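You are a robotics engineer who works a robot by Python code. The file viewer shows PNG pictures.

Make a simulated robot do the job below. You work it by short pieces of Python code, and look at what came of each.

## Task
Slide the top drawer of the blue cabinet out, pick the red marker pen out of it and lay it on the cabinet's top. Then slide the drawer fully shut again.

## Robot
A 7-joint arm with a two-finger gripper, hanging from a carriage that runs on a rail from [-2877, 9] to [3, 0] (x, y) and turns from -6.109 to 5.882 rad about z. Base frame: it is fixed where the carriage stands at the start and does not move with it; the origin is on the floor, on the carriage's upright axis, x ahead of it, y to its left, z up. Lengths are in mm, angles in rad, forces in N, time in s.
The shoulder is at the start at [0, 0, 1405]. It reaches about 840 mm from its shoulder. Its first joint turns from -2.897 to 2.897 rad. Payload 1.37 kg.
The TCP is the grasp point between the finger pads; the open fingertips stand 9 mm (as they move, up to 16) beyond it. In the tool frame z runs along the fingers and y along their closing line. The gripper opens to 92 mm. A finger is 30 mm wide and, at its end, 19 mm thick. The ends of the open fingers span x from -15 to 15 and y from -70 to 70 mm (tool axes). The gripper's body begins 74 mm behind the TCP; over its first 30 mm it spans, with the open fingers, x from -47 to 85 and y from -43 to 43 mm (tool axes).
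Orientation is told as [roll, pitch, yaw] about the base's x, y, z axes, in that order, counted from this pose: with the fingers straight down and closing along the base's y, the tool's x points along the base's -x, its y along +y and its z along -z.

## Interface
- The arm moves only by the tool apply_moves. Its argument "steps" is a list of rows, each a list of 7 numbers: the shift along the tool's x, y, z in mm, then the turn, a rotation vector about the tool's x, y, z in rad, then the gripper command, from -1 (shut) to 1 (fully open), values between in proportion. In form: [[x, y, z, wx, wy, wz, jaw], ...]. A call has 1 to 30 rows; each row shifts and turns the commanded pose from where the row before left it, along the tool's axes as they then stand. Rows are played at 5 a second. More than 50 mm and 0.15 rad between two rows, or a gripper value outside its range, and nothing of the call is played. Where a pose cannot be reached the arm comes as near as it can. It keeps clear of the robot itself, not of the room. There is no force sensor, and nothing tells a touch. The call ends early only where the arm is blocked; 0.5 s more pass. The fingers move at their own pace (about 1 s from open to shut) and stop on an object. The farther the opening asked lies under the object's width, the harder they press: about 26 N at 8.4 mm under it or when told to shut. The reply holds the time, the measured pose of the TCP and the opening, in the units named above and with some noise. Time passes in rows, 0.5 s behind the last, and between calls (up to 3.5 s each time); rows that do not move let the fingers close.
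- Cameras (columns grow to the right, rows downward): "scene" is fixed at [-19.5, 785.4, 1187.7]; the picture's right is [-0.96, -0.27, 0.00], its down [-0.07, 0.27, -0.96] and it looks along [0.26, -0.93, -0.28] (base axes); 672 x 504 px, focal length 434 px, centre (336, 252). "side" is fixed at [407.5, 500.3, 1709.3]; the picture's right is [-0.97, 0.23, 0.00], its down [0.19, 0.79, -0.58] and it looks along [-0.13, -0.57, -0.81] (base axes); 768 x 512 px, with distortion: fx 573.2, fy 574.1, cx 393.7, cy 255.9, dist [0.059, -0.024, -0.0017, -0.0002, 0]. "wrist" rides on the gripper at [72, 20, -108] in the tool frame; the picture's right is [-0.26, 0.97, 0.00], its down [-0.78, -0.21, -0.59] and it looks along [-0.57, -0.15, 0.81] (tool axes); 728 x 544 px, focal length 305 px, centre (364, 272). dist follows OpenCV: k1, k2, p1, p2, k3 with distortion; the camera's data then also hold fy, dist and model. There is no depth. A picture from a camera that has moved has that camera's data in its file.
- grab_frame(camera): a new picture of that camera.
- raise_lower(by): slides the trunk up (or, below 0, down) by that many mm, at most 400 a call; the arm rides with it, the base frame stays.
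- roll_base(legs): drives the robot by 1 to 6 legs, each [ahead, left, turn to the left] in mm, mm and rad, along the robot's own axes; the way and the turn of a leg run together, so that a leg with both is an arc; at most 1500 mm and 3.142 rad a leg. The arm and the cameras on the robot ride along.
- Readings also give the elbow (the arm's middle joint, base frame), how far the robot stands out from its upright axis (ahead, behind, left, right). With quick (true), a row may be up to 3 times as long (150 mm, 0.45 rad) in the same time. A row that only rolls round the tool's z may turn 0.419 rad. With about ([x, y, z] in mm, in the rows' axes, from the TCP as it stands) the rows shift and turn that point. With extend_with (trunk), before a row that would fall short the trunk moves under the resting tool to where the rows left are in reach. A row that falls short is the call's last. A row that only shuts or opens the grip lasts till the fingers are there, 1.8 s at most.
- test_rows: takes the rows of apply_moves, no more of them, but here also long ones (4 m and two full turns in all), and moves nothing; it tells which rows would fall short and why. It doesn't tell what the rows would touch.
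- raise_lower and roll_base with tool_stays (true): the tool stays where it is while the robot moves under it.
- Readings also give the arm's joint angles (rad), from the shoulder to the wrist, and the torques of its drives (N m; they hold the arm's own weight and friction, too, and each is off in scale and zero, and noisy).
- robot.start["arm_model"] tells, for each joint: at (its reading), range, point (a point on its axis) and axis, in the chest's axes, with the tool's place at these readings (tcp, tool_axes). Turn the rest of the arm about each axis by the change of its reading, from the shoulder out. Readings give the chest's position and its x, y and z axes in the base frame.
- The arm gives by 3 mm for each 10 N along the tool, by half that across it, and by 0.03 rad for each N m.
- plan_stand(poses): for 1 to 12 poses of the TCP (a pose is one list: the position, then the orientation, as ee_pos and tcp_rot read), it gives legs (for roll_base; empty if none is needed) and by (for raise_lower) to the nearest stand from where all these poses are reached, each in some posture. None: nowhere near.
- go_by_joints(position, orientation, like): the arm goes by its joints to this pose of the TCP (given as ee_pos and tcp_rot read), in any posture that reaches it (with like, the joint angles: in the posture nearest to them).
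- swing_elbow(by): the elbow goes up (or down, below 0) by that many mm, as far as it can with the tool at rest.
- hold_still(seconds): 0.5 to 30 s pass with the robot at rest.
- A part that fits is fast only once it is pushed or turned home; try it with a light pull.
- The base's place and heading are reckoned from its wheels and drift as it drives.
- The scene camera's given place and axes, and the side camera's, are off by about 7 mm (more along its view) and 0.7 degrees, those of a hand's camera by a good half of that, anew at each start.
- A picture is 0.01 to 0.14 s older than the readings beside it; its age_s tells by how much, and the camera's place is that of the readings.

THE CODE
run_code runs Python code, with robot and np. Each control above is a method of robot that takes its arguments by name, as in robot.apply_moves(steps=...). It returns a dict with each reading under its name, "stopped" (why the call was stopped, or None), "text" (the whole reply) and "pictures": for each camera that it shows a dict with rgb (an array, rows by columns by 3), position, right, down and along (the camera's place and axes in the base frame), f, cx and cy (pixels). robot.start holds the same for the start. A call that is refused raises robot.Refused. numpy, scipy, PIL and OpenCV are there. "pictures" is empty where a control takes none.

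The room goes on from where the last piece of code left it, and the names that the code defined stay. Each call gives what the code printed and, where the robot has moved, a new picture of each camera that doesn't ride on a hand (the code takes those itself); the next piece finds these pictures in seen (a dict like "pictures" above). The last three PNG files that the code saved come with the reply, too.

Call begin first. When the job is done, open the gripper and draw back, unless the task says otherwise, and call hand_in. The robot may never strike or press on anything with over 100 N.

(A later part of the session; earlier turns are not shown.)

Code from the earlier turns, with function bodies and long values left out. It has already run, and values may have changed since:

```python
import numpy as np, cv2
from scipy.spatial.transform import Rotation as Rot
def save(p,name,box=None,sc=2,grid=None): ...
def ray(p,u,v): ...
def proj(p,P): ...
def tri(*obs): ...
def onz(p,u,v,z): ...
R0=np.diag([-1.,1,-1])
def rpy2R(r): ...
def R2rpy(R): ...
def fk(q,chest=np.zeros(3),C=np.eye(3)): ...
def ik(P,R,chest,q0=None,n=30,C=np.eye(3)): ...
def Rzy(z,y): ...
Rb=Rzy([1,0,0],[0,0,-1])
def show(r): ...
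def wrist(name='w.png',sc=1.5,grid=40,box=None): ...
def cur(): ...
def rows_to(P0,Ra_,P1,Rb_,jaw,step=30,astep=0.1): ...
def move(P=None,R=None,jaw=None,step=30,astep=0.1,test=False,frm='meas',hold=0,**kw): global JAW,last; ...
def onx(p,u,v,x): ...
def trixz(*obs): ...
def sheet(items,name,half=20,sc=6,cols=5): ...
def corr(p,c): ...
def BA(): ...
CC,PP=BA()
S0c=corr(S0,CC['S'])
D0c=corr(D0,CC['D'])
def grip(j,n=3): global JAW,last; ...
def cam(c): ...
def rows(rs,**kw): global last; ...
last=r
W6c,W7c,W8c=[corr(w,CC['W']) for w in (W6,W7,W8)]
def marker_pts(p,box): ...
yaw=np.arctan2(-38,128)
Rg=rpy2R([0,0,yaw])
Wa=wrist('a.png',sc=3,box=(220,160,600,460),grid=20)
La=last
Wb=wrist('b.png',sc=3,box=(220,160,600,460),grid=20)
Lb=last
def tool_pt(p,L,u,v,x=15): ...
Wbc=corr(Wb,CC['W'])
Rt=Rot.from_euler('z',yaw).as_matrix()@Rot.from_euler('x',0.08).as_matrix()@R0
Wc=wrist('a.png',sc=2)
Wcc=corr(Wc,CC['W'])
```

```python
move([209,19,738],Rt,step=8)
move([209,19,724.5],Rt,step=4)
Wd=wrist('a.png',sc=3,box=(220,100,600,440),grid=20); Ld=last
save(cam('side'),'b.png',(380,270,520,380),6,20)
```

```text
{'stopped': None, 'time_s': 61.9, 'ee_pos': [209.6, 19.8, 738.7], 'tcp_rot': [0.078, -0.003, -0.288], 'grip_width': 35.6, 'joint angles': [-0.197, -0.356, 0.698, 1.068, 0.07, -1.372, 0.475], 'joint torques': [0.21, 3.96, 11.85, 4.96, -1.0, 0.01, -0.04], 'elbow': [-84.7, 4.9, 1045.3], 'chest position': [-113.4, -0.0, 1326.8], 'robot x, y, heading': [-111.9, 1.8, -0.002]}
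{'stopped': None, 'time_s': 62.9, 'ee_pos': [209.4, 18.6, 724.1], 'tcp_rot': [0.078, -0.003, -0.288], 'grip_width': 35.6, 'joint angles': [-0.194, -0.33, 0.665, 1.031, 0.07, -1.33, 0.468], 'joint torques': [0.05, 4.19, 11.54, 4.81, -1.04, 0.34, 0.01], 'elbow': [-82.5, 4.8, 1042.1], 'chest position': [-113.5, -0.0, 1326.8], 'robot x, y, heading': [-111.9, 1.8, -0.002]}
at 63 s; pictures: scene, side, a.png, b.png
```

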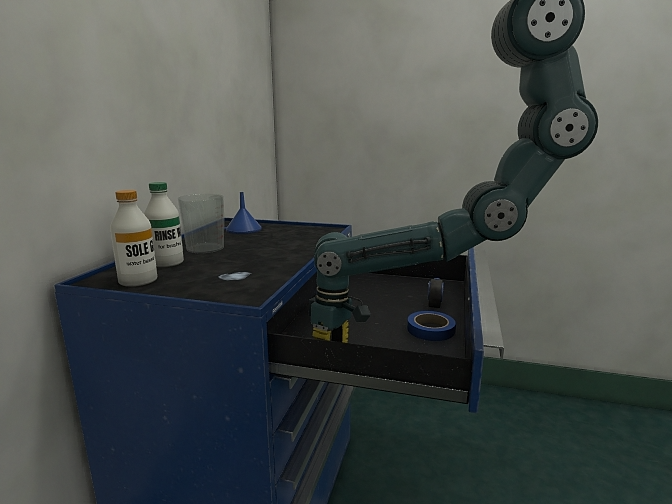

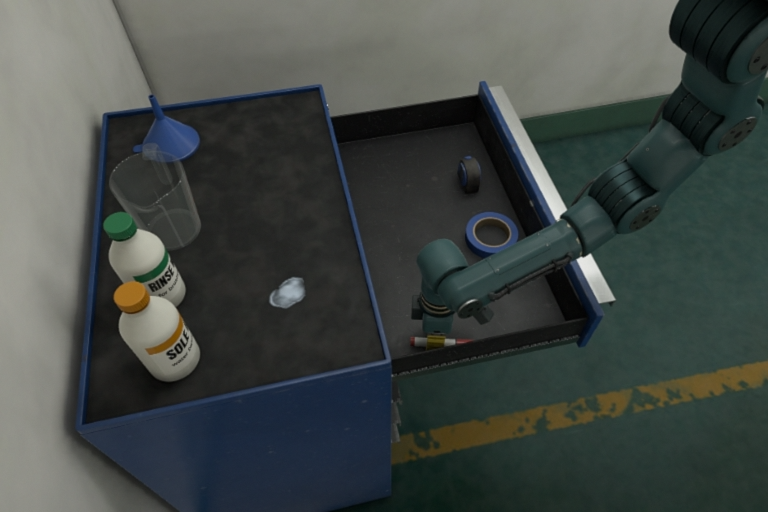

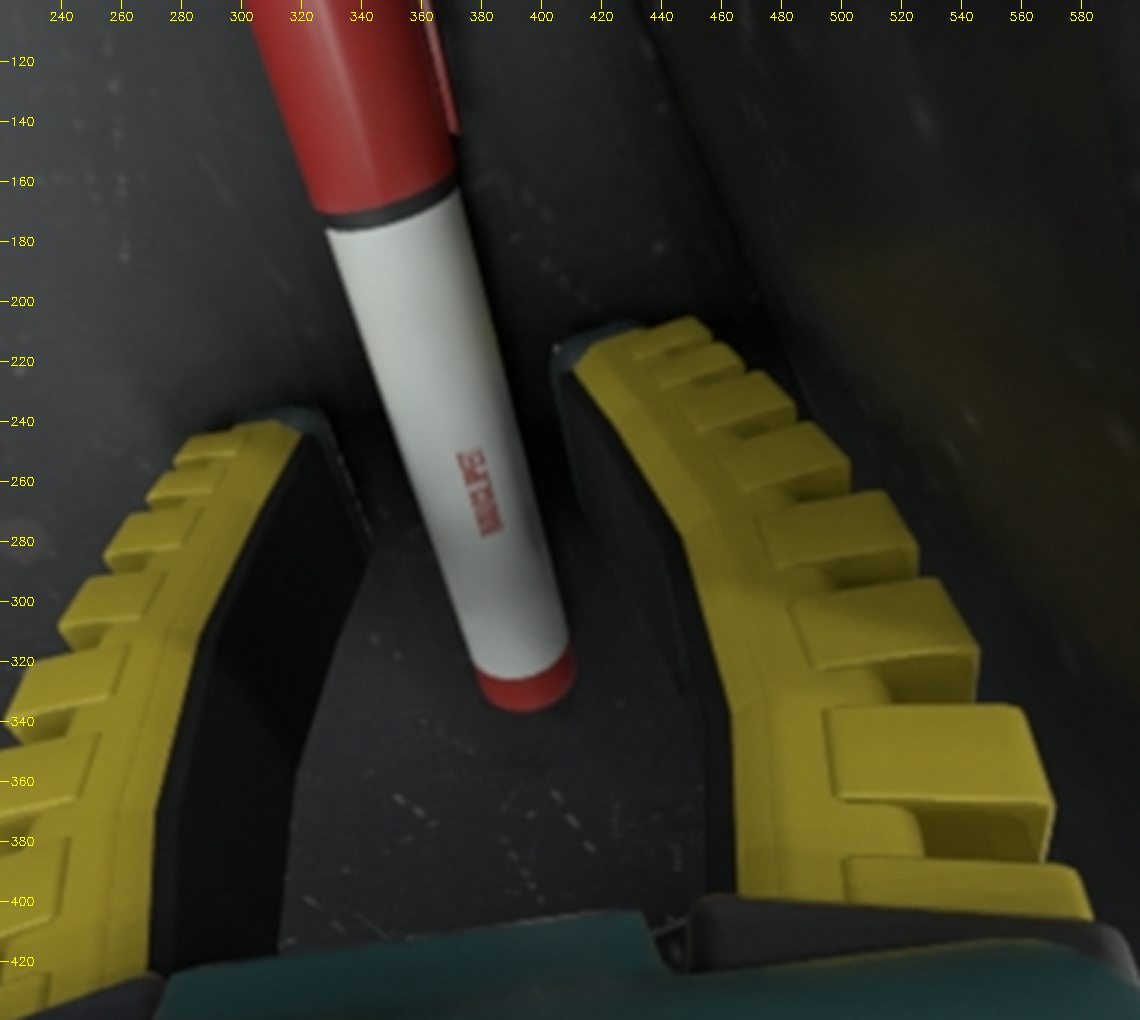

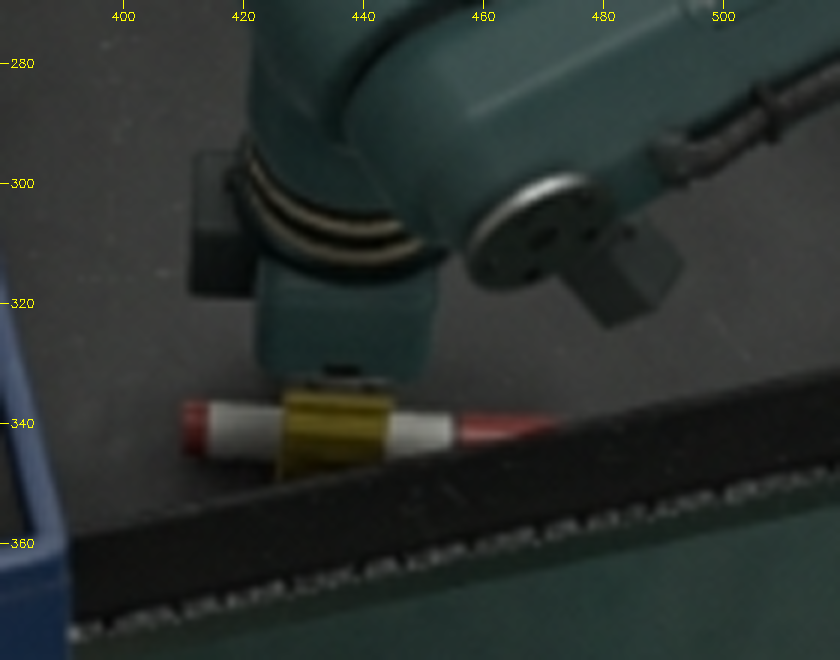

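```python
rows([[0,0.5,1.5,0,0,0,-0.25],[0,0,1.5,0,0,0,-0.25]])
rows([[0,0,0,0,0,0,j] for j in (-0.4,-0.55,-0.7,-0.85,-1,-1,-1)]); JAW=-1
We=wrist('a.png',sc=3,box=(220,100,600,440),grid=20); Le=last
move(np.array(last['ee_pos'])+[0,-1,25],Rt,step=6)
Wf=wrist('b.png',sc=3,box=(220,100,600,440),grid=20); Lf=last
```

```text
{'stopped': None, 'time_s': 63.5, 'ee_pos': [209.6, 18.6, 723.7], 'tcp_rot': [0.079, 0.001, -0.291], 'grip_width': 35.9, 'joint angles': [-0.192, -0.325, 0.663, 1.028, 0.073, -1.332, 0.469], 'joint torques': [-1.17, 4.23, 9.46, 3.61, -0.04, 1.23, -0.04], 'elbow': [-78.3, 5.9, 1042.9], 'chest position': [-113.6, -0.4, 1326.9], 'robot x, y, heading': [-111.9, 1.8, -0.002]}
{'stopped': None, 'time_s': 66.3, 'ee_pos': [209.4, 19.7, 723.6], 'tcp_rot': [0.084, 0.005, -0.286], 'grip_width': 9.8, 'joint angles': [-0.19, -0.318, 0.661, 1.021, 0.079, -1.333, 0.461], 'joint torques': [-0.18, 3.79, 9.34, 3.77, -0.7, 0.59, -0.01], 'elbow': [-73.2, 7.6, 1044.1], 'chest position': [-113.5, -0.0, 1326.8], 'robot x, y, heading': [-111.9, 1.8, -0.002]}
{'stopped': None, 'time_s': 67.8, 'ee_pos': [207.9, 17.7, 746.5], 'tcp_rot': [0.075, 0.003, -0.293], 'grip_width': 6.4, 'joint angles': [-0.194, -0.377, 0.717, 1.094, 0.068, -1.401, 0.48], 'joint torques': [-0.19, 4.64, 12.08, 4.84, -1.01, -0.08, 0.02], 'elbow': [-86.1, 5.8, 1045.4], 'chest position': [-113.5, -0.0, 1326.8], 'robot x, y, heading': [-111.9, 1.8, -0.002]}
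at 68 s; pictures: scene, side, a.png, b.png
```

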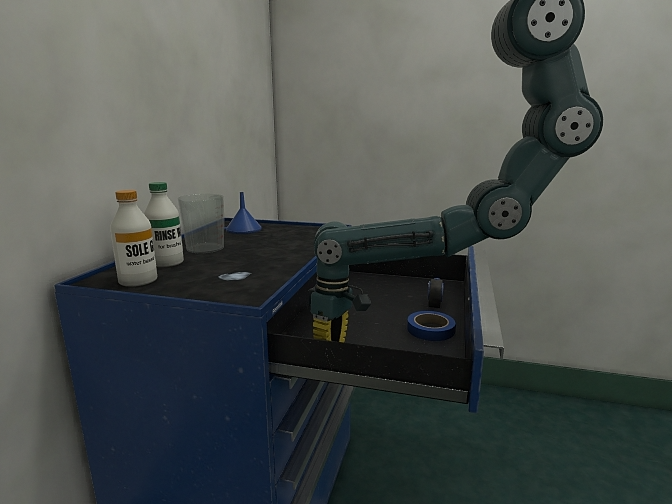

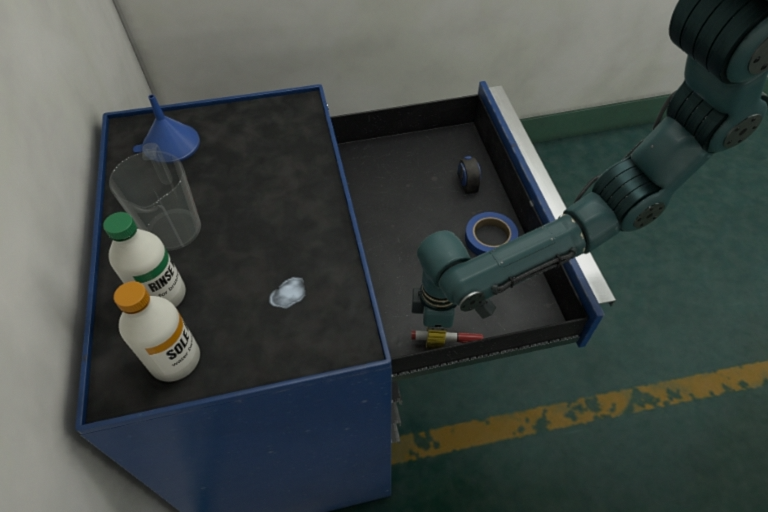

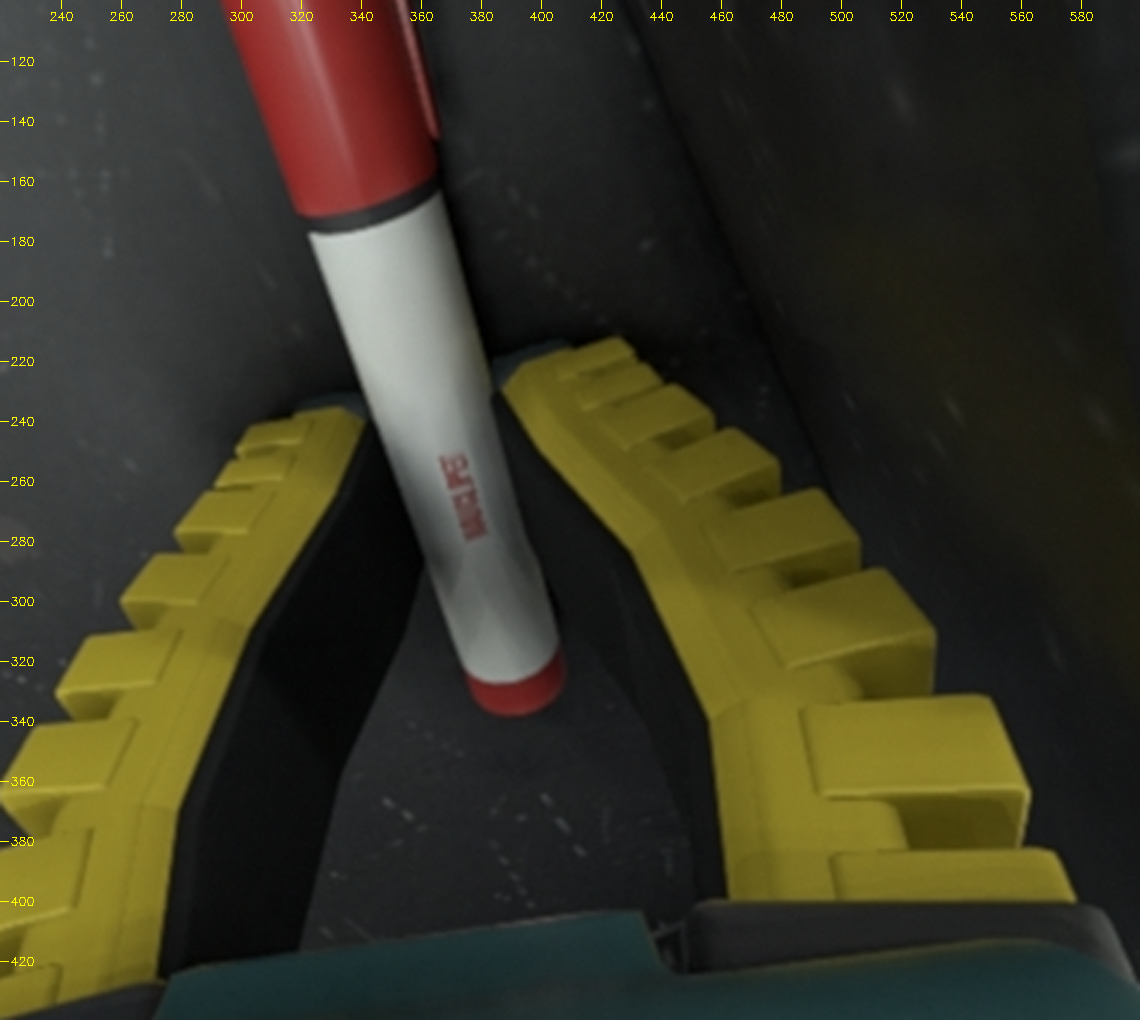

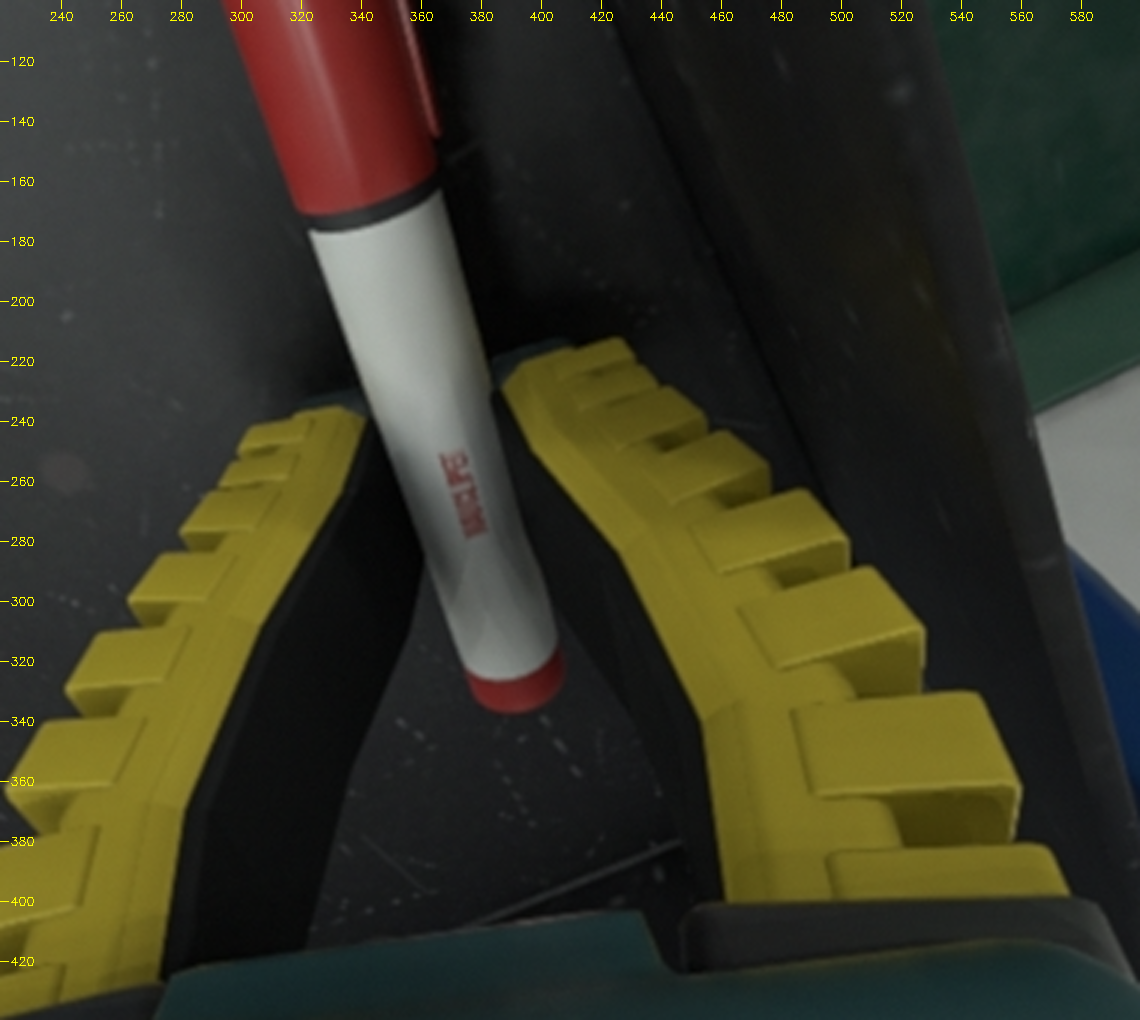

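```python
print('stain',tri((S0c,235,276),(D0c,288,292),(W7c,422,395)))
move([205,5,830],Rt,step=15)
move([215,-40,925],Rg,step=20)
Wg=wrist('a.png',sc=1.2)
move([440,-240,925],Rg,test=True)
```

```text
stain (array([462.4, -66.6, 848. ]), [0.4, 0.3, 0.4])
{'stopped': None, 'time_s': 69.5, 'ee_pos': [206.1, 5.3, 831.0], 'tcp_rot': [0.079, -0.004, -0.288], 'grip_width': 6.4, 'joint angles': [-0.155, -0.51, 0.89, 1.3, 0.07, -1.644, 0.45], 'joint torques': [-0.75, 3.81, 12.47, 5.05, -0.99, -0.14, 0.08], 'elbow': [-98.5, 2.3, 1058.3], 'chest position': [-113.3, -0.0, 1326.8], 'robot x, y, heading': [-111.9, 1.8, -0.002]}
{'stopped': None, 'time_s': 71.0, 'ee_pos': [213.1, -40.6, 924.6], 'tcp_rot': [0.003, 0.003, -0.287], 'grip_width': 6.4, 'joint angles': [-0.054, -0.485, 1.045, 1.377, 0.005, -1.937, 0.344], 'joint torques': [-0.69, 4.92, 13.08, 4.86, -1.17, -0.13, 0.01], 'elbow': [-75.5, 4.8, 1076.4], 'chest position': [-113.5, -0.0, 1326.8], 'robot x, y, heading': [-111.9, 1.8, -0.002]}
would fall short: row 11 (row 11: the arm is stretched; short by 19.0 mm and 0.0 rad; the last pose is in reach with the trunk moved by -100.0 mm; with extend_with the robot looks for a place from which the rows are in reach)
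at 71 s; pictures: scene, side, a.png
```

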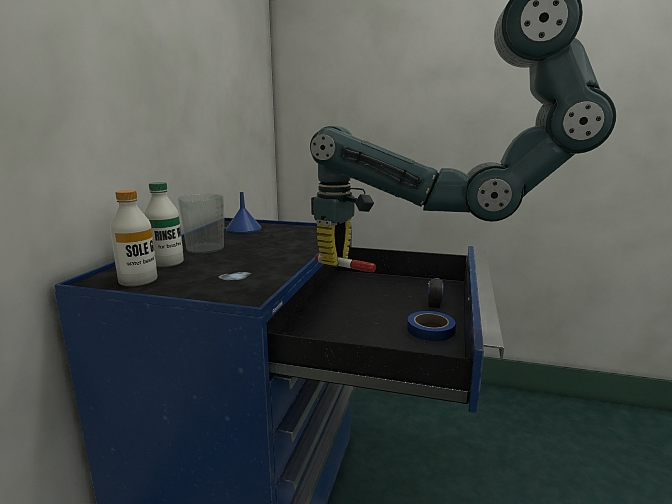

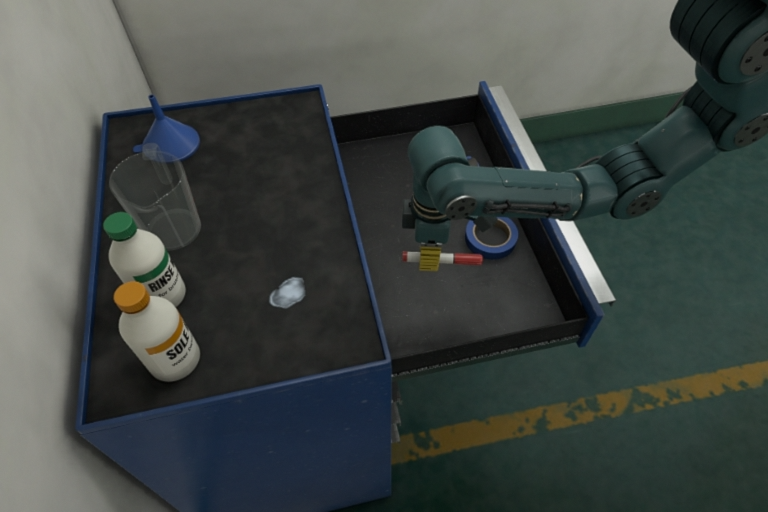

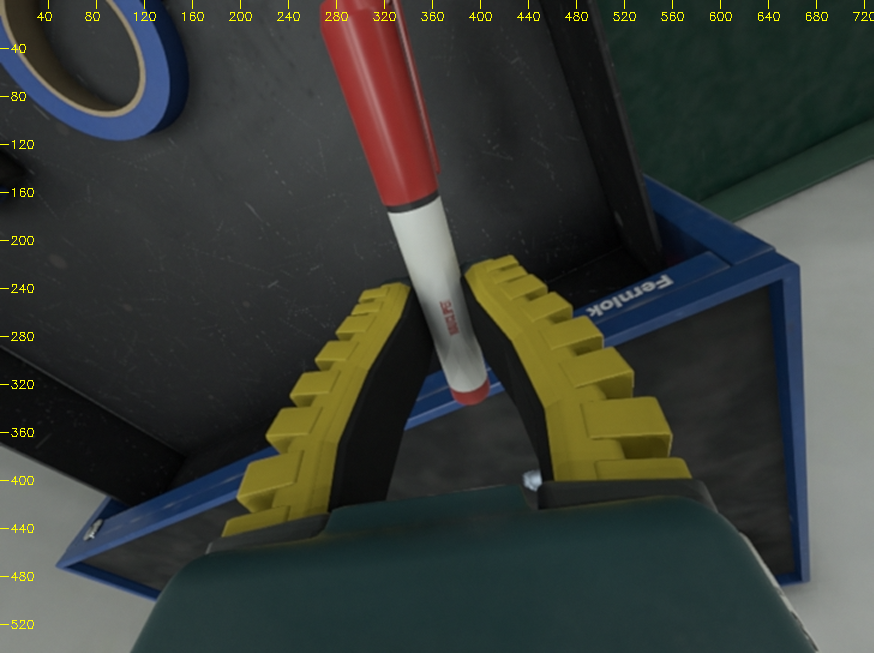

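```python
r=robot.roll_base(legs=[[85,0,0]]); last=r; show(r)
Rp=rpy2R([0,0,-0.45])
move([450,-225,905],Rp,test=True)
move([450,-225,905],Rp,step=20)
Wh=wrist('a.png',sc=1.2)
```

```text
{'stopped': None, 'time_s': 72.3, 'ee_pos': [297.9, -40.3, 924.2], 'tcp_rot': [0.003, 0.004, -0.287], 'grip_width': 6.4, 'joint angles': [-0.056, -0.483, 1.044, 1.375, 0.003, -1.939, 0.346], 'joint torques': [-0.16, 4.44, 13.07, 5.03, -1.09, -0.04, -0.01], 'elbow': [11.3, 5.4, 1073.7], 'chest position': [-29.2, 1.1, 1325.9], 'robot x, y, heading': [-28.8, -7.1, 0.008]}
every row is in reach
{'stopped': None, 'time_s': 75.3, 'ee_pos': [450.1, -226.2, 904.6], 'tcp_rot': [0.0, 0.002, -0.452], 'grip_width': 6.4, 'joint angles': [0.33, 0.538, 0.538, 0.543, 0.0, -1.62, 0.124], 'joint torques': [-0.76, 11.37, 15.5, 5.32, -1.29, -0.05, 0.08], 'elbow': [194.8, -73.8, 1148.6], 'chest position': [-29.0, 1.2, 1325.9], 'robot x, y, heading': [-28.5, -7.1, 0.008]}
at 75 s; pictures: scene, side, a.png
```

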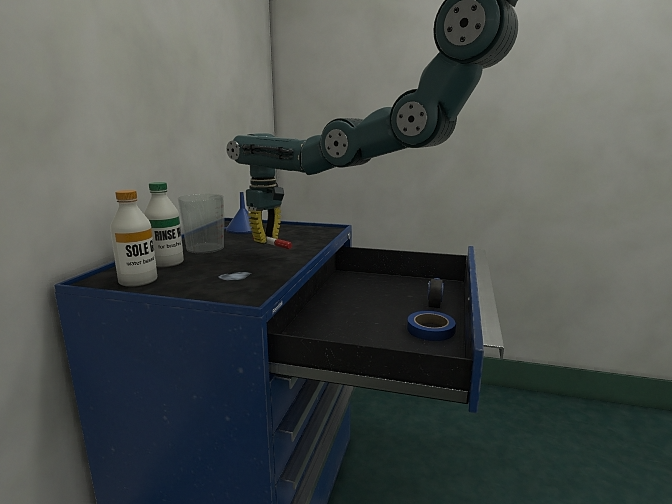

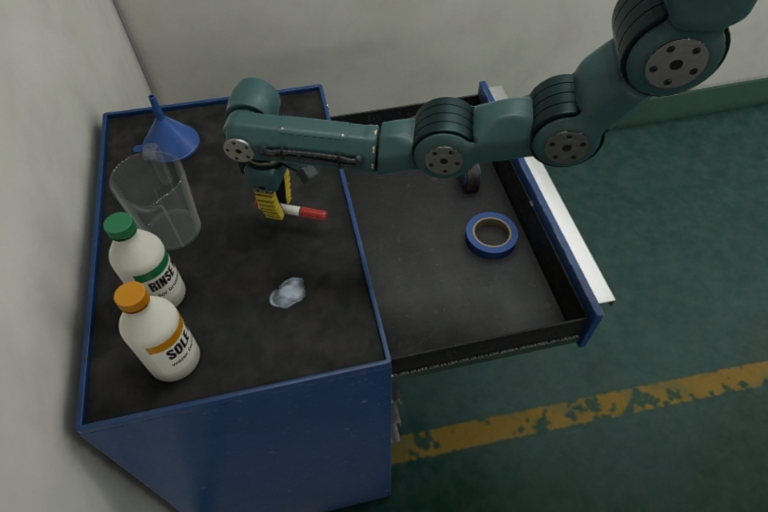

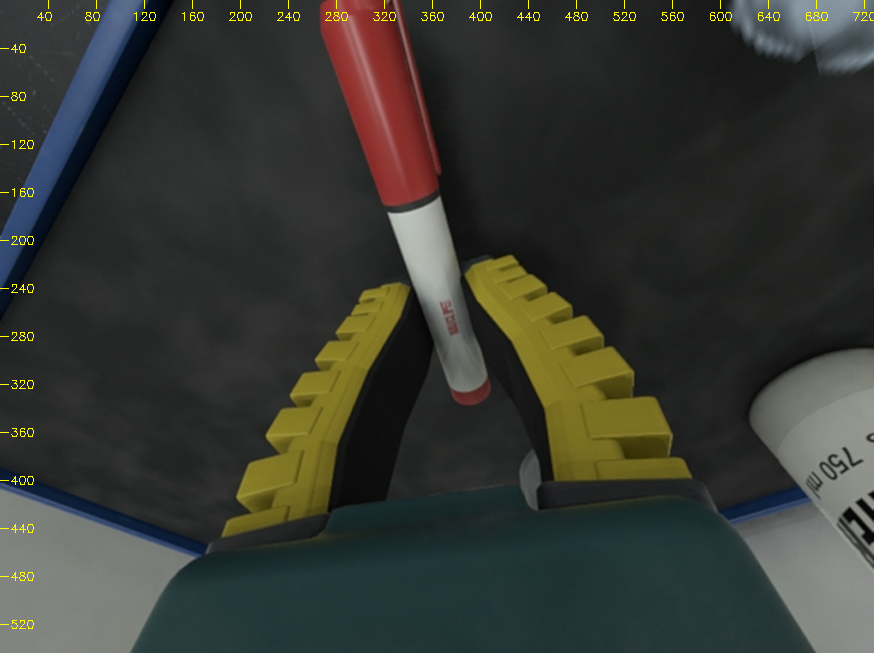

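```python
move([450,-225,871],Rp,step=8)
t0=np.array(last['joint torques'])
for i in range(8):
    rows([[0,0,1.5,0,0,0,-1]])
    t=np.array(last['joint torques']); d=(t-t0)[1:4]
    print('   d',d.round(2))
    if d.sum()<-3.0: print('touch'); break
Wi=wrist('a.png',sc=1.2)
save(cam('scene'),'b.png',(220,200,320,280),8,20)
```

```text
{'stopped': None, 'time_s': 76.6, 'ee_pos': [450.4, -224.6, 872.0], 'tcp_rot': [-0.002, 0.001, -0.452], 'grip_width': 6.4, 'joint angles': [0.326, 0.572, 0.45, 0.496, -0.002, -1.517, 0.127], 'joint torques': [0.08, 11.41, 15.1, 4.89, -1.14, 0.05, -0.04], 'elbow': [193.8, -73.4, 1141.8], 'chest position': [-28.9, 1.1, 1325.9], 'robot x, y, heading': [-28.5, -7.1, 0.008]}
{'stopped': None, 'time_s': 77.2, 'ee_pos': [449.9, -223.3, 869.4], 'tcp_rot': [-0.001, -0.001, -0.45], 'grip_width': 6.4, 'joint angles': [0.326, 0.574, 0.445, 0.494, -0.002, -1.511, 0.127], 'joint torques': [-0.28, 12.01, 14.63, 4.83, -1.14, 0.1, 0.05], 'elbow': [193.8, -73.4, 1141.8], 'chest position': [-29.0, 1.1, 1325.9], 'robot x, y, heading': [-28.5, -7.1, 0.008]}
   d [ 0.6  -0.47 -0.06]
{'stopped': None, 'time_s': 77.8, 'ee_pos': [451.1, -224.4, 869.0], 'tcp_rot': [-0.001, -0.001, -0.45], 'grip_width': 6.7, 'joint angles': [0.325, 0.581, 0.438, 0.489, -0.002, -1.504, 0.127], 'joint torques': [-0.4, 11.67, 14.43, 4.64, -1.09, 0.0, -0.01], 'elbow': [195.0, -73.3, 1143.3], 'chest position': [-28.9, 1.1, 1325.9], 'robot x, y, heading': [-28.5, -7.1, 0.008]}
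   d [ 0.26 -0.67 -0.25]
{'stopped': None, 'time_s': 78.4, 'ee_pos': [450.4, -222.0, 867.9], 'tcp_rot': [-0.001, 0.0, -0.45], 'grip_width': 6.7, 'joint angles': [0.325, 0.583, 0.436, 0.487, -0.002, -1.506, 0.129], 'joint torques': [-0.46, 10.75, 13.81, 4.32, -0.97, -0.05, 0.03], 'elbow': [194.8, -73.9, 1143.4], 'chest position': [-28.8, 1.1, 1325.9], 'robot x, y, heading': [-28.5, -7.1, 0.008]}
   d [-0.66 -1.29 -0.57]
{'stopped': None, 'time_s': 78.9, 'ee_pos': [450.7, -222.1, 867.4], 'tcp_rot': [-0.002, 0.002, -0.451], 'grip_width': 7.4, 'joint angles': [0.325, 0.59, 0.429, 0.48, -0.002, -1.503, 0.129], 'joint torques': [-0.21, 10.58, 12.71, 3.95, -0.85, 0.6, 0.01], 'elbow': [197.9, -76.9, 1145.8], 'chest position': [-28.8, 1.1, 1326.0], 'robot x, y, heading': [-28.5, -7.1, 0.008]}
   d [-0.83 -2.39 -0.94]
touch
at 79 s; pictures: scene, side, a.png, b.png
```

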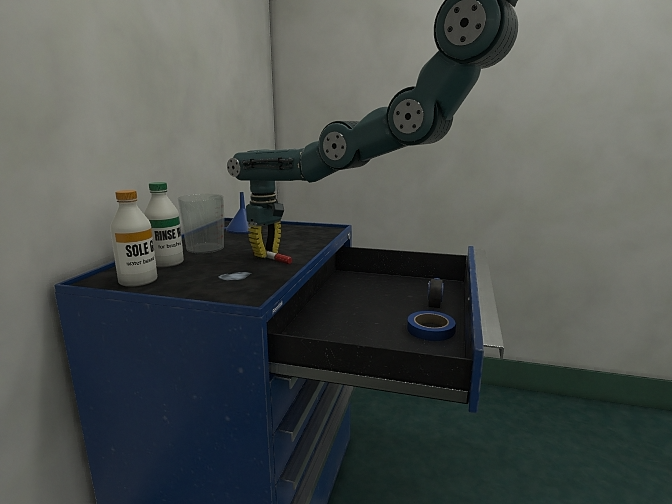

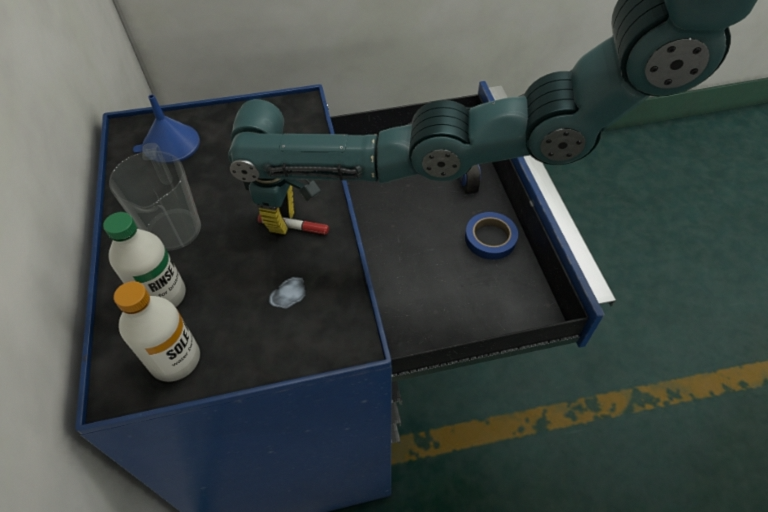

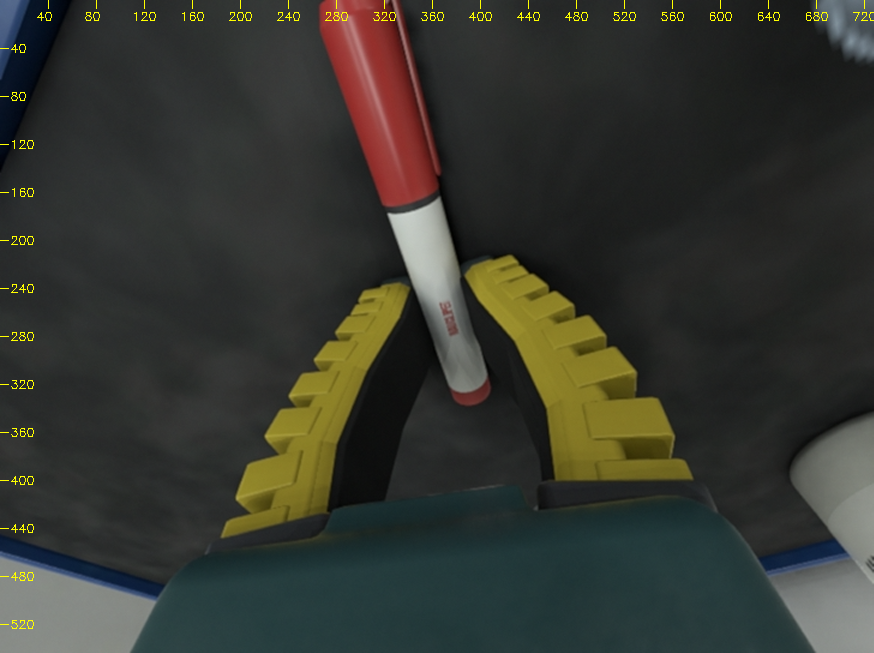

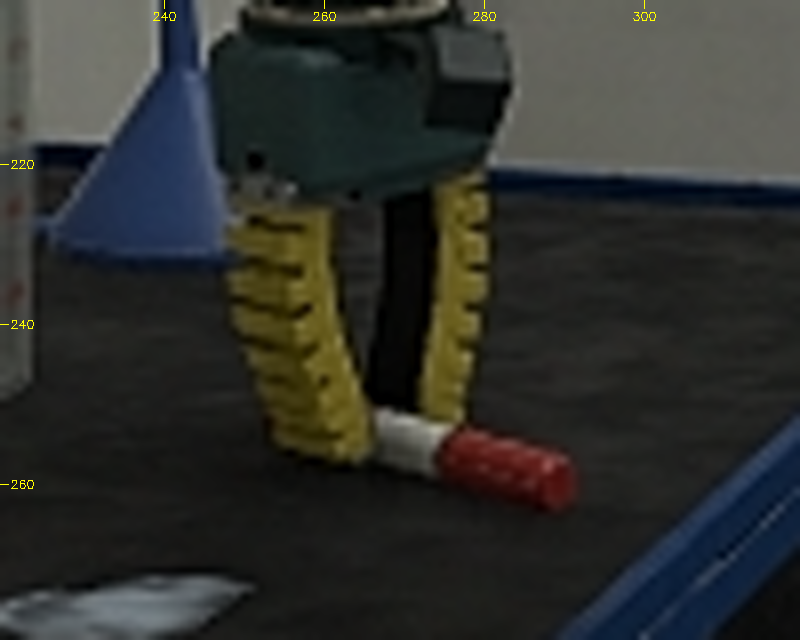

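```python
rows([[0,0,-1.5,0,0,0,-1]]+[[0,0,0,0,0,0,j] for j in (-0.9,-0.8,-0.7,-0.6,-0.5,-0.4,-0.25,-0.1,0,0)]); JAW=0
Wj=wrist('a.png',sc=1.2)
move(np.array(last['ee_pos'])+[0,0,20],Rp,step=7)
move([430,-215,970],Rp,step=20)
Wk=wrist('b.png',sc=1.2)
```

```text
{'stopped': None, 'time_s': 81.6, 'ee_pos': [450.9, -223.4, 866.6], 'tcp_rot': [-0.002, -0.006, -0.451], 'grip_width': 47.5, 'joint angles': [0.325, 0.579, 0.435, 0.489, -0.002, -1.499, 0.129], 'joint torques': [-0.34, 11.21, 14.88, 4.93, -1.13, -0.06, 0.02], 'elbow': [195.5, -73.0, 1143.5], 'chest position': [-28.9, 1.1, 1325.9], 'robot x, y, heading': [-28.5, -7.1, 0.008]}
{'stopped': None, 'time_s': 82.7, 'ee_pos': [450.0, -223.4, 886.3], 'tcp_rot': [0.006, 0.002, -0.45], 'grip_width': 47.5, 'joint angles': [0.328, 0.552, 0.492, 0.52, 0.005, -1.566, 0.126], 'joint torques': [-0.07, 11.74, 14.77, 4.62, -1.11, 0.01, 0.01], 'elbow': [193.6, -73.6, 1146.6], 'chest position': [-28.9, 1.2, 1325.9], 'robot x, y, heading': [-28.5, -7.1, 0.008]}
{'stopped': None, 'time_s': 84.0, 'ee_pos': [432.4, -214.1, 969.4], 'tcp_rot': [-0.001, 0.002, -0.444], 'grip_width': 47.5, 'joint angles': [0.319, 0.382, 0.754, 0.703, 0.0, -1.84, 0.126], 'joint torques': [-0.67, 10.92, 14.78, 4.66, -1.02, -0.16, 0.06], 'elbow': [177.1, -66.8, 1149.1], 'chest position': [-28.8, 1.1, 1325.9], 'robot x, y, heading': [-28.5, -7.1, 0.008]}
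at 84 s; pictures: scene, side, a.png, b.png
```

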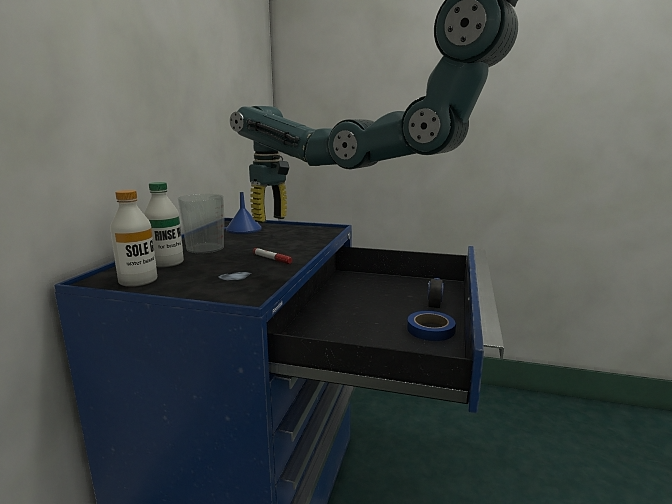

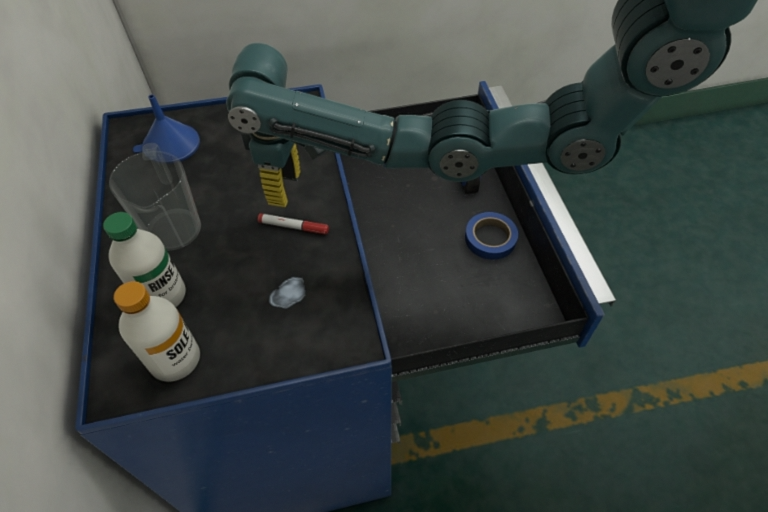

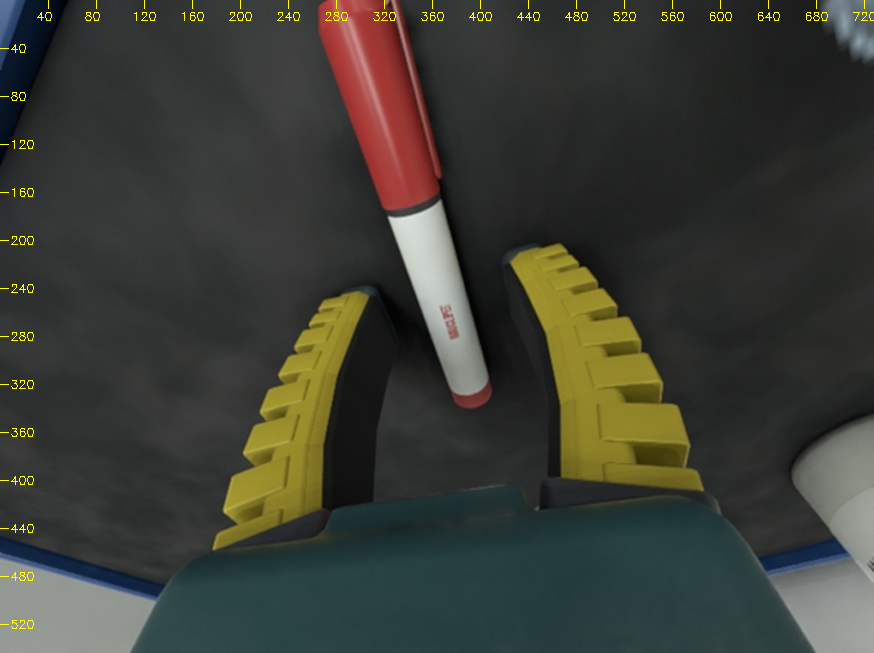

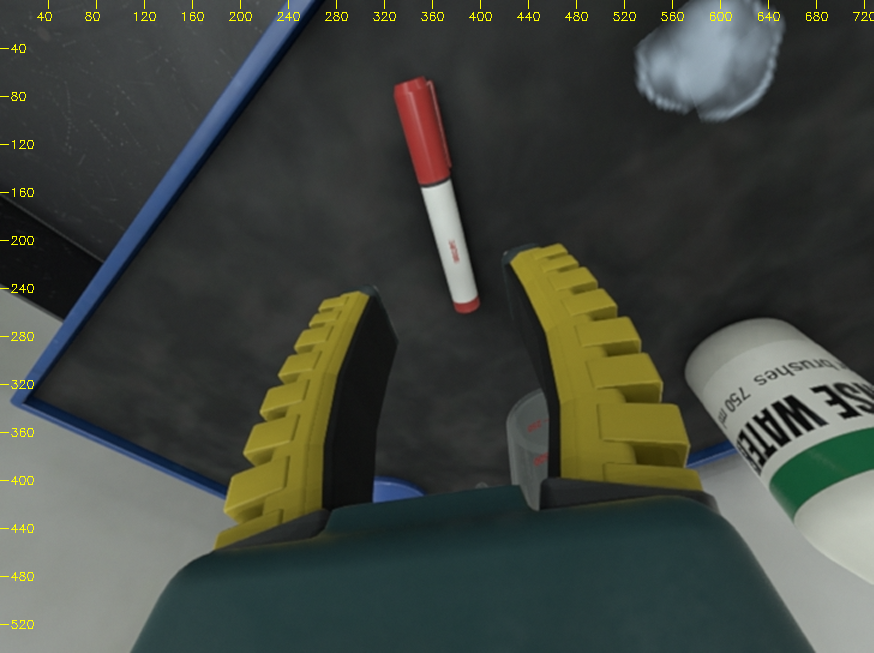

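```python
r=robot.raise_lower(by=90); last=r; show(r)
r=robot.roll_base(legs=[[-335,0,0]]); last=r; show(r)
r=robot.go_by_joints(position=[-185,-249,1115],orientation=list(R2rpy(Rb)),like=[1.751,-0.817,1.105,1.037,-1.614,1.738,-0.244]); last=r; show(r)
```

```text
{'stopped': None, 'time_s': 85.6, 'ee_pos': [432.2, -213.9, 1058.2], 'tcp_rot': [-0.001, 0.004, -0.444], 'grip_width': 47.5, 'joint angles': [0.319, 0.384, 0.757, 0.693, 0.0, -1.838, 0.127], 'joint torques': [-0.08, 10.48, 15.33, 5.02, -1.13, -0.2, 0.01], 'elbow': [175.5, -70.4, 1239.9], 'chest position': [-28.9, 2.1, 1416.9], 'robot x, y, heading': [-28.5, -7.1, 0.008]}
{'stopped': None, 'time_s': 87.9, 'ee_pos': [96.1, -212.5, 1058.7], 'tcp_rot': [0.001, 0.003, -0.445], 'grip_width': 47.5, 'joint angles': [0.319, 0.384, 0.757, 0.691, 0.0, -1.84, 0.126], 'joint torques': [-0.22, 10.92, 14.92, 4.89, -1.16, -0.15, 0.03], 'elbow': [-160.7, -63.7, 1238.2], 'chest position': [-362.8, 1.3, 1417.2], 'robot x, y, heading': [-364.6, -0.2, 0.0]}
{'stopped': None, 'time_s': 93.5, 'ee_pos': [-184.7, -248.8, 1115.2], 'tcp_rot': [-1.57, -0.001, 1.57], 'grip_width': 47.5, 'joint angles': [1.756, -0.546, 0.616, 1.279, -1.613, 1.751, -0.223], 'joint torques': [-0.49, 1.98, 9.66, 4.77, 1.71, 0.25, -0.04], 'elbow': [-356.8, 34.3, 1157.0], 'chest position': [-365.1, 0.6, 1440.6], 'robot x, y, heading': [-365.5, -1.8, 0.001]}
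at 94 s; pictures: scene, side
```

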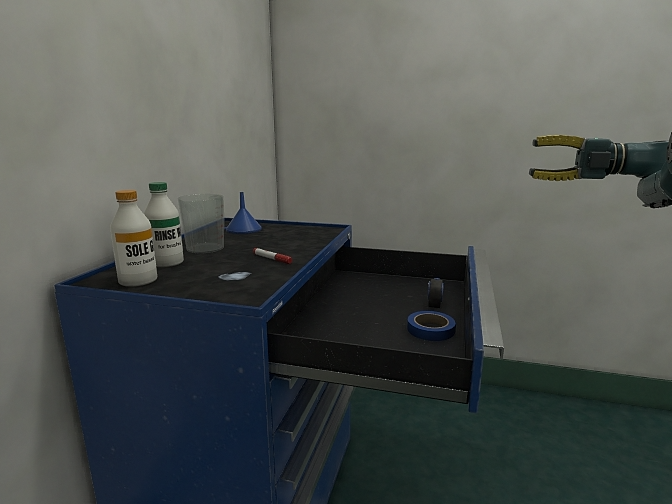

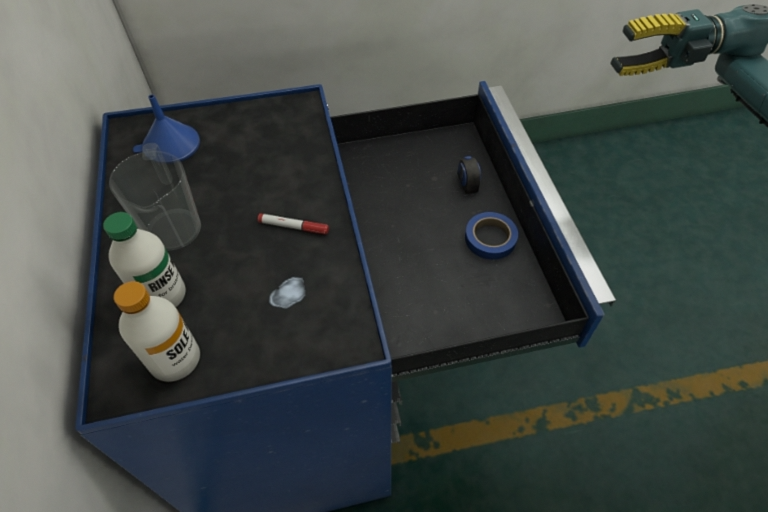

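```python
r=robot.raise_lower(by=-304); last=r; show(r)
r=robot.raise_lower(by=-40,tool_stays=True); last=r; show(r)
move([-150,-249,810],Rb,jaw=0.6,step=15)
print(robot.test_rows(steps=[[0,0,20,0,0,0,0.6]]*23)['text'])
Wl=wrist('a.png',sc=1.2); Wlc=corr(Wl,CC['W'])
```

```text
{'stopped': None, 'time_s': 97.6, 'ee_pos': [-183.4, -248.7, 811.9], 'tcp_rot': [-1.57, -0.001, 1.57], 'grip_width': 47.5, 'joint angles': [1.756, -0.538, 0.602, 1.285, -1.613, 1.749, -0.225], 'joint torques': [-0.13, 2.51, 9.11, 4.5, 1.56, 0.44, -0.05], 'elbow': [-358.3, 34.2, 852.1], 'chest position': [-363.4, 0.8, 1138.8], 'robot x, y, heading': [-365.5, -1.8, 0.001]}
{'stopped': None, 'time_s': 98.9, 'ee_pos': [-184.4, -249.2, 811.7], 'tcp_rot': [-1.57, -0.001, 1.57], 'grip_width': 47.5, 'joint angles': [1.751, -0.567, 0.637, 1.401, -1.59, 1.747, -0.099], 'joint torques': [-0.56, 2.47, 9.74, 4.75, 1.77, 0.18, 0.03], 'elbow': [-357.9, 40.6, 814.7], 'chest position': [-363.9, 1.4, 1099.4], 'robot x, y, heading': [-365.5, -1.8, 0.001]}
{'stopped': None, 'time_s': 100.1, 'ee_pos': [-150.2, -248.8, 810.0], 'tcp_rot': [-1.57, -0.001, 1.57], 'grip_width': 74.0, 'joint angles': [1.611, -0.578, 0.634, 1.41, -1.576, 1.609, -0.103], 'joint torques': [-0.34, 2.48, 10.17, 4.64, 1.68, 0.09, -0.01], 'elbow': [-362.1, 39.9, 816.0], 'chest position': [-363.9, 1.4, 1099.4], 'robot x, y, heading': [-365.5, -1.8, 0.001]}
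every row is in reach
at 100 s; pictures: scene, side, a.png
```

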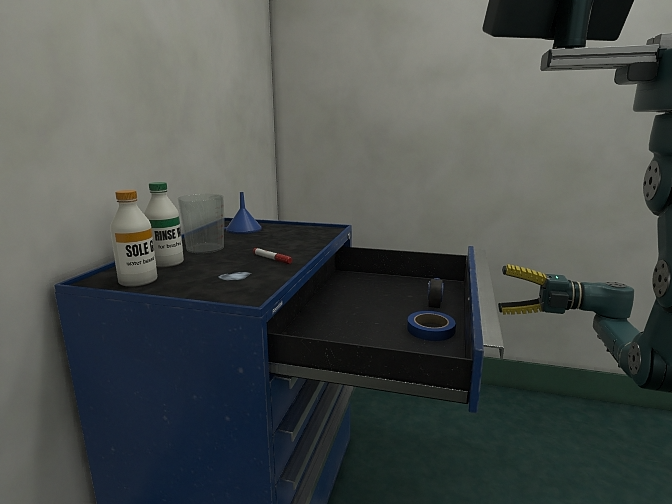

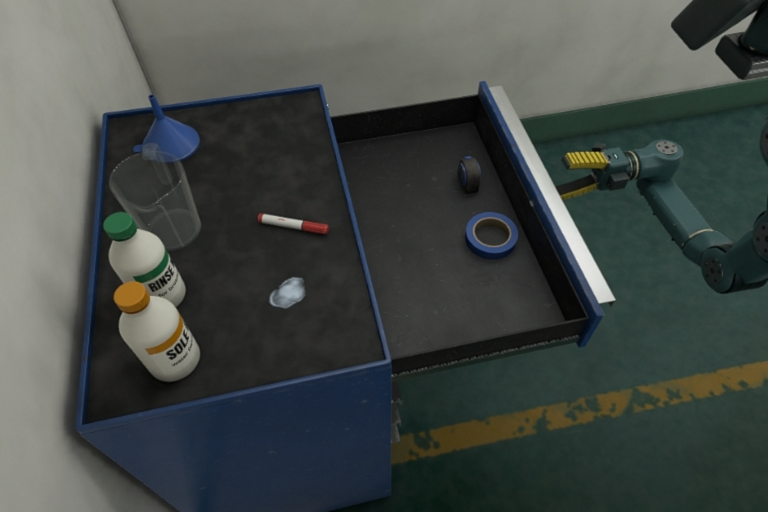

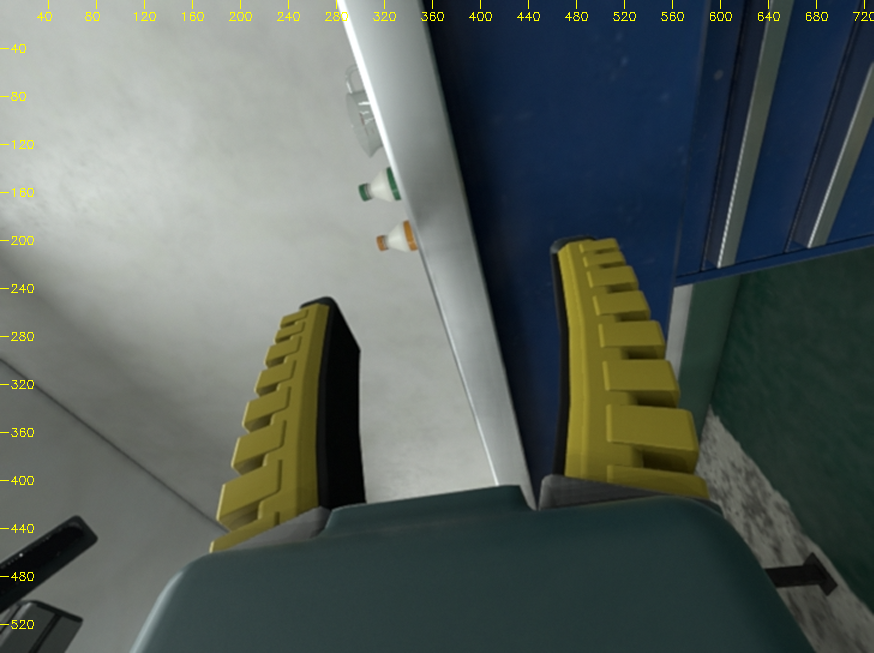

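```python
move([-101,-249,810.5],Rb,step=10)
grip(-1)
def ramp(dist,v=10):
    n=int(round((dist-v)/v)); vv=dist/(n+1)
    return [[0,0,vv/2,0,0,0,-1]]+[[0,0,vv,0,0,0,-1]]*n+[[0,0,vv/2,0,0,0,-1]]
for k in range(3):
    x0=last['ee_pos'][0]
    rows(ramp(118))
    if last['stopped'] or last['ee_pos'][0]-x0<112: print('lag'); break
Wm=wrist('a.png',sc=1.2)
```

```text
{'stopped': None, 'time_s': 101.6, 'ee_pos': [-101.1, -247.3, 809.7], 'tcp_rot': [-1.57, -0.001, 1.57], 'grip_width': 74.0, 'joint angles': [1.412, -0.572, 0.63, 1.408, -1.555, 1.41, -0.103], 'joint torques': [0.48, 2.18, 10.35, 5.2, 1.59, 0.19, -0.04], 'elbow': [-372.6, 39.5, 812.1], 'chest position': [-363.9, 1.5, 1099.4], 'robot x, y, heading': [-365.5, -1.8, 0.001]}
{'stopped': None, 'time_s': 102.9, 'ee_pos': [-100.2, -246.9, 811.1], 'tcp_rot': [-1.593, 0.002, 1.57], 'grip_width': 15.5, 'joint angles': [1.403, -0.567, 0.621, 1.401, -1.529, 1.405, -0.122], 'joint torques': [0.92, 1.92, 9.4, 4.51, 0.14, -0.1, 0.01], 'elbow': [-372.5, 40.1, 816.3], 'chest position': [-363.4, 1.4, 1099.5], 'robot x, y, heading': [-365.5, -1.8, 0.001]}
{'stopped': None, 'time_s': 105.9, 'ee_pos': [15.6, -248.3, 811.9], 'tcp_rot': [-1.589, 0.001, 1.569], 'grip_width': 15.5, 'joint angles': [0.993, -0.408, 0.599, 1.285, -1.485, 0.997, -0.129], 'joint torques': [1.05, 3.86, 9.71, 3.66, -0.31, -0.73, -0.15], 'elbow': [-363.0, -2.5, 808.8], 'chest position': [-363.9, 1.8, 1099.5], 'robot x, y, heading': [-365.5, -1.8, 0.001]}
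{'stopped': None, 'time_s': 108.9, 'ee_pos': [132.2, -248.3, 811.6], 'tcp_rot': [-1.588, 0.0, 1.569], 'grip_width': 16.1, 'joint angles': [0.717, -0.108, 0.52, 1.045, -1.415, 0.724, -0.19], 'joint torques': [-0.39, 6.65, 11.51, 4.45, 0.09, -0.83, -0.15], 'elbow': [-303.1, -50.3, 817.3], 'chest position': [-364.1, 1.8, 1099.5], 'robot x, y, heading': [-365.5, -1.8, 0.001]}
{'stopped': None, 'time_s': 111.9, 'ee_pos': [250.2, -248.6, 811.3], 'tcp_rot': [-1.588, 0.0, 1.57], 'grip_width': 16.1, 'joint angles': [0.518, 0.349, 0.297, 0.71, -1.182, 0.564, -0.443], 'joint torques': [-1.6, 9.35, 13.83, 5.11, -0.33, 0.35, -0.01], 'elbow': [-212.7, -82.9, 850.7], 'chest position': [-363.9, 1.2, 1099.4], 'robot x, y, heading': [-365.5, -1.8, 0.001]}
at 112 s; pictures: scene, side, a.png
```

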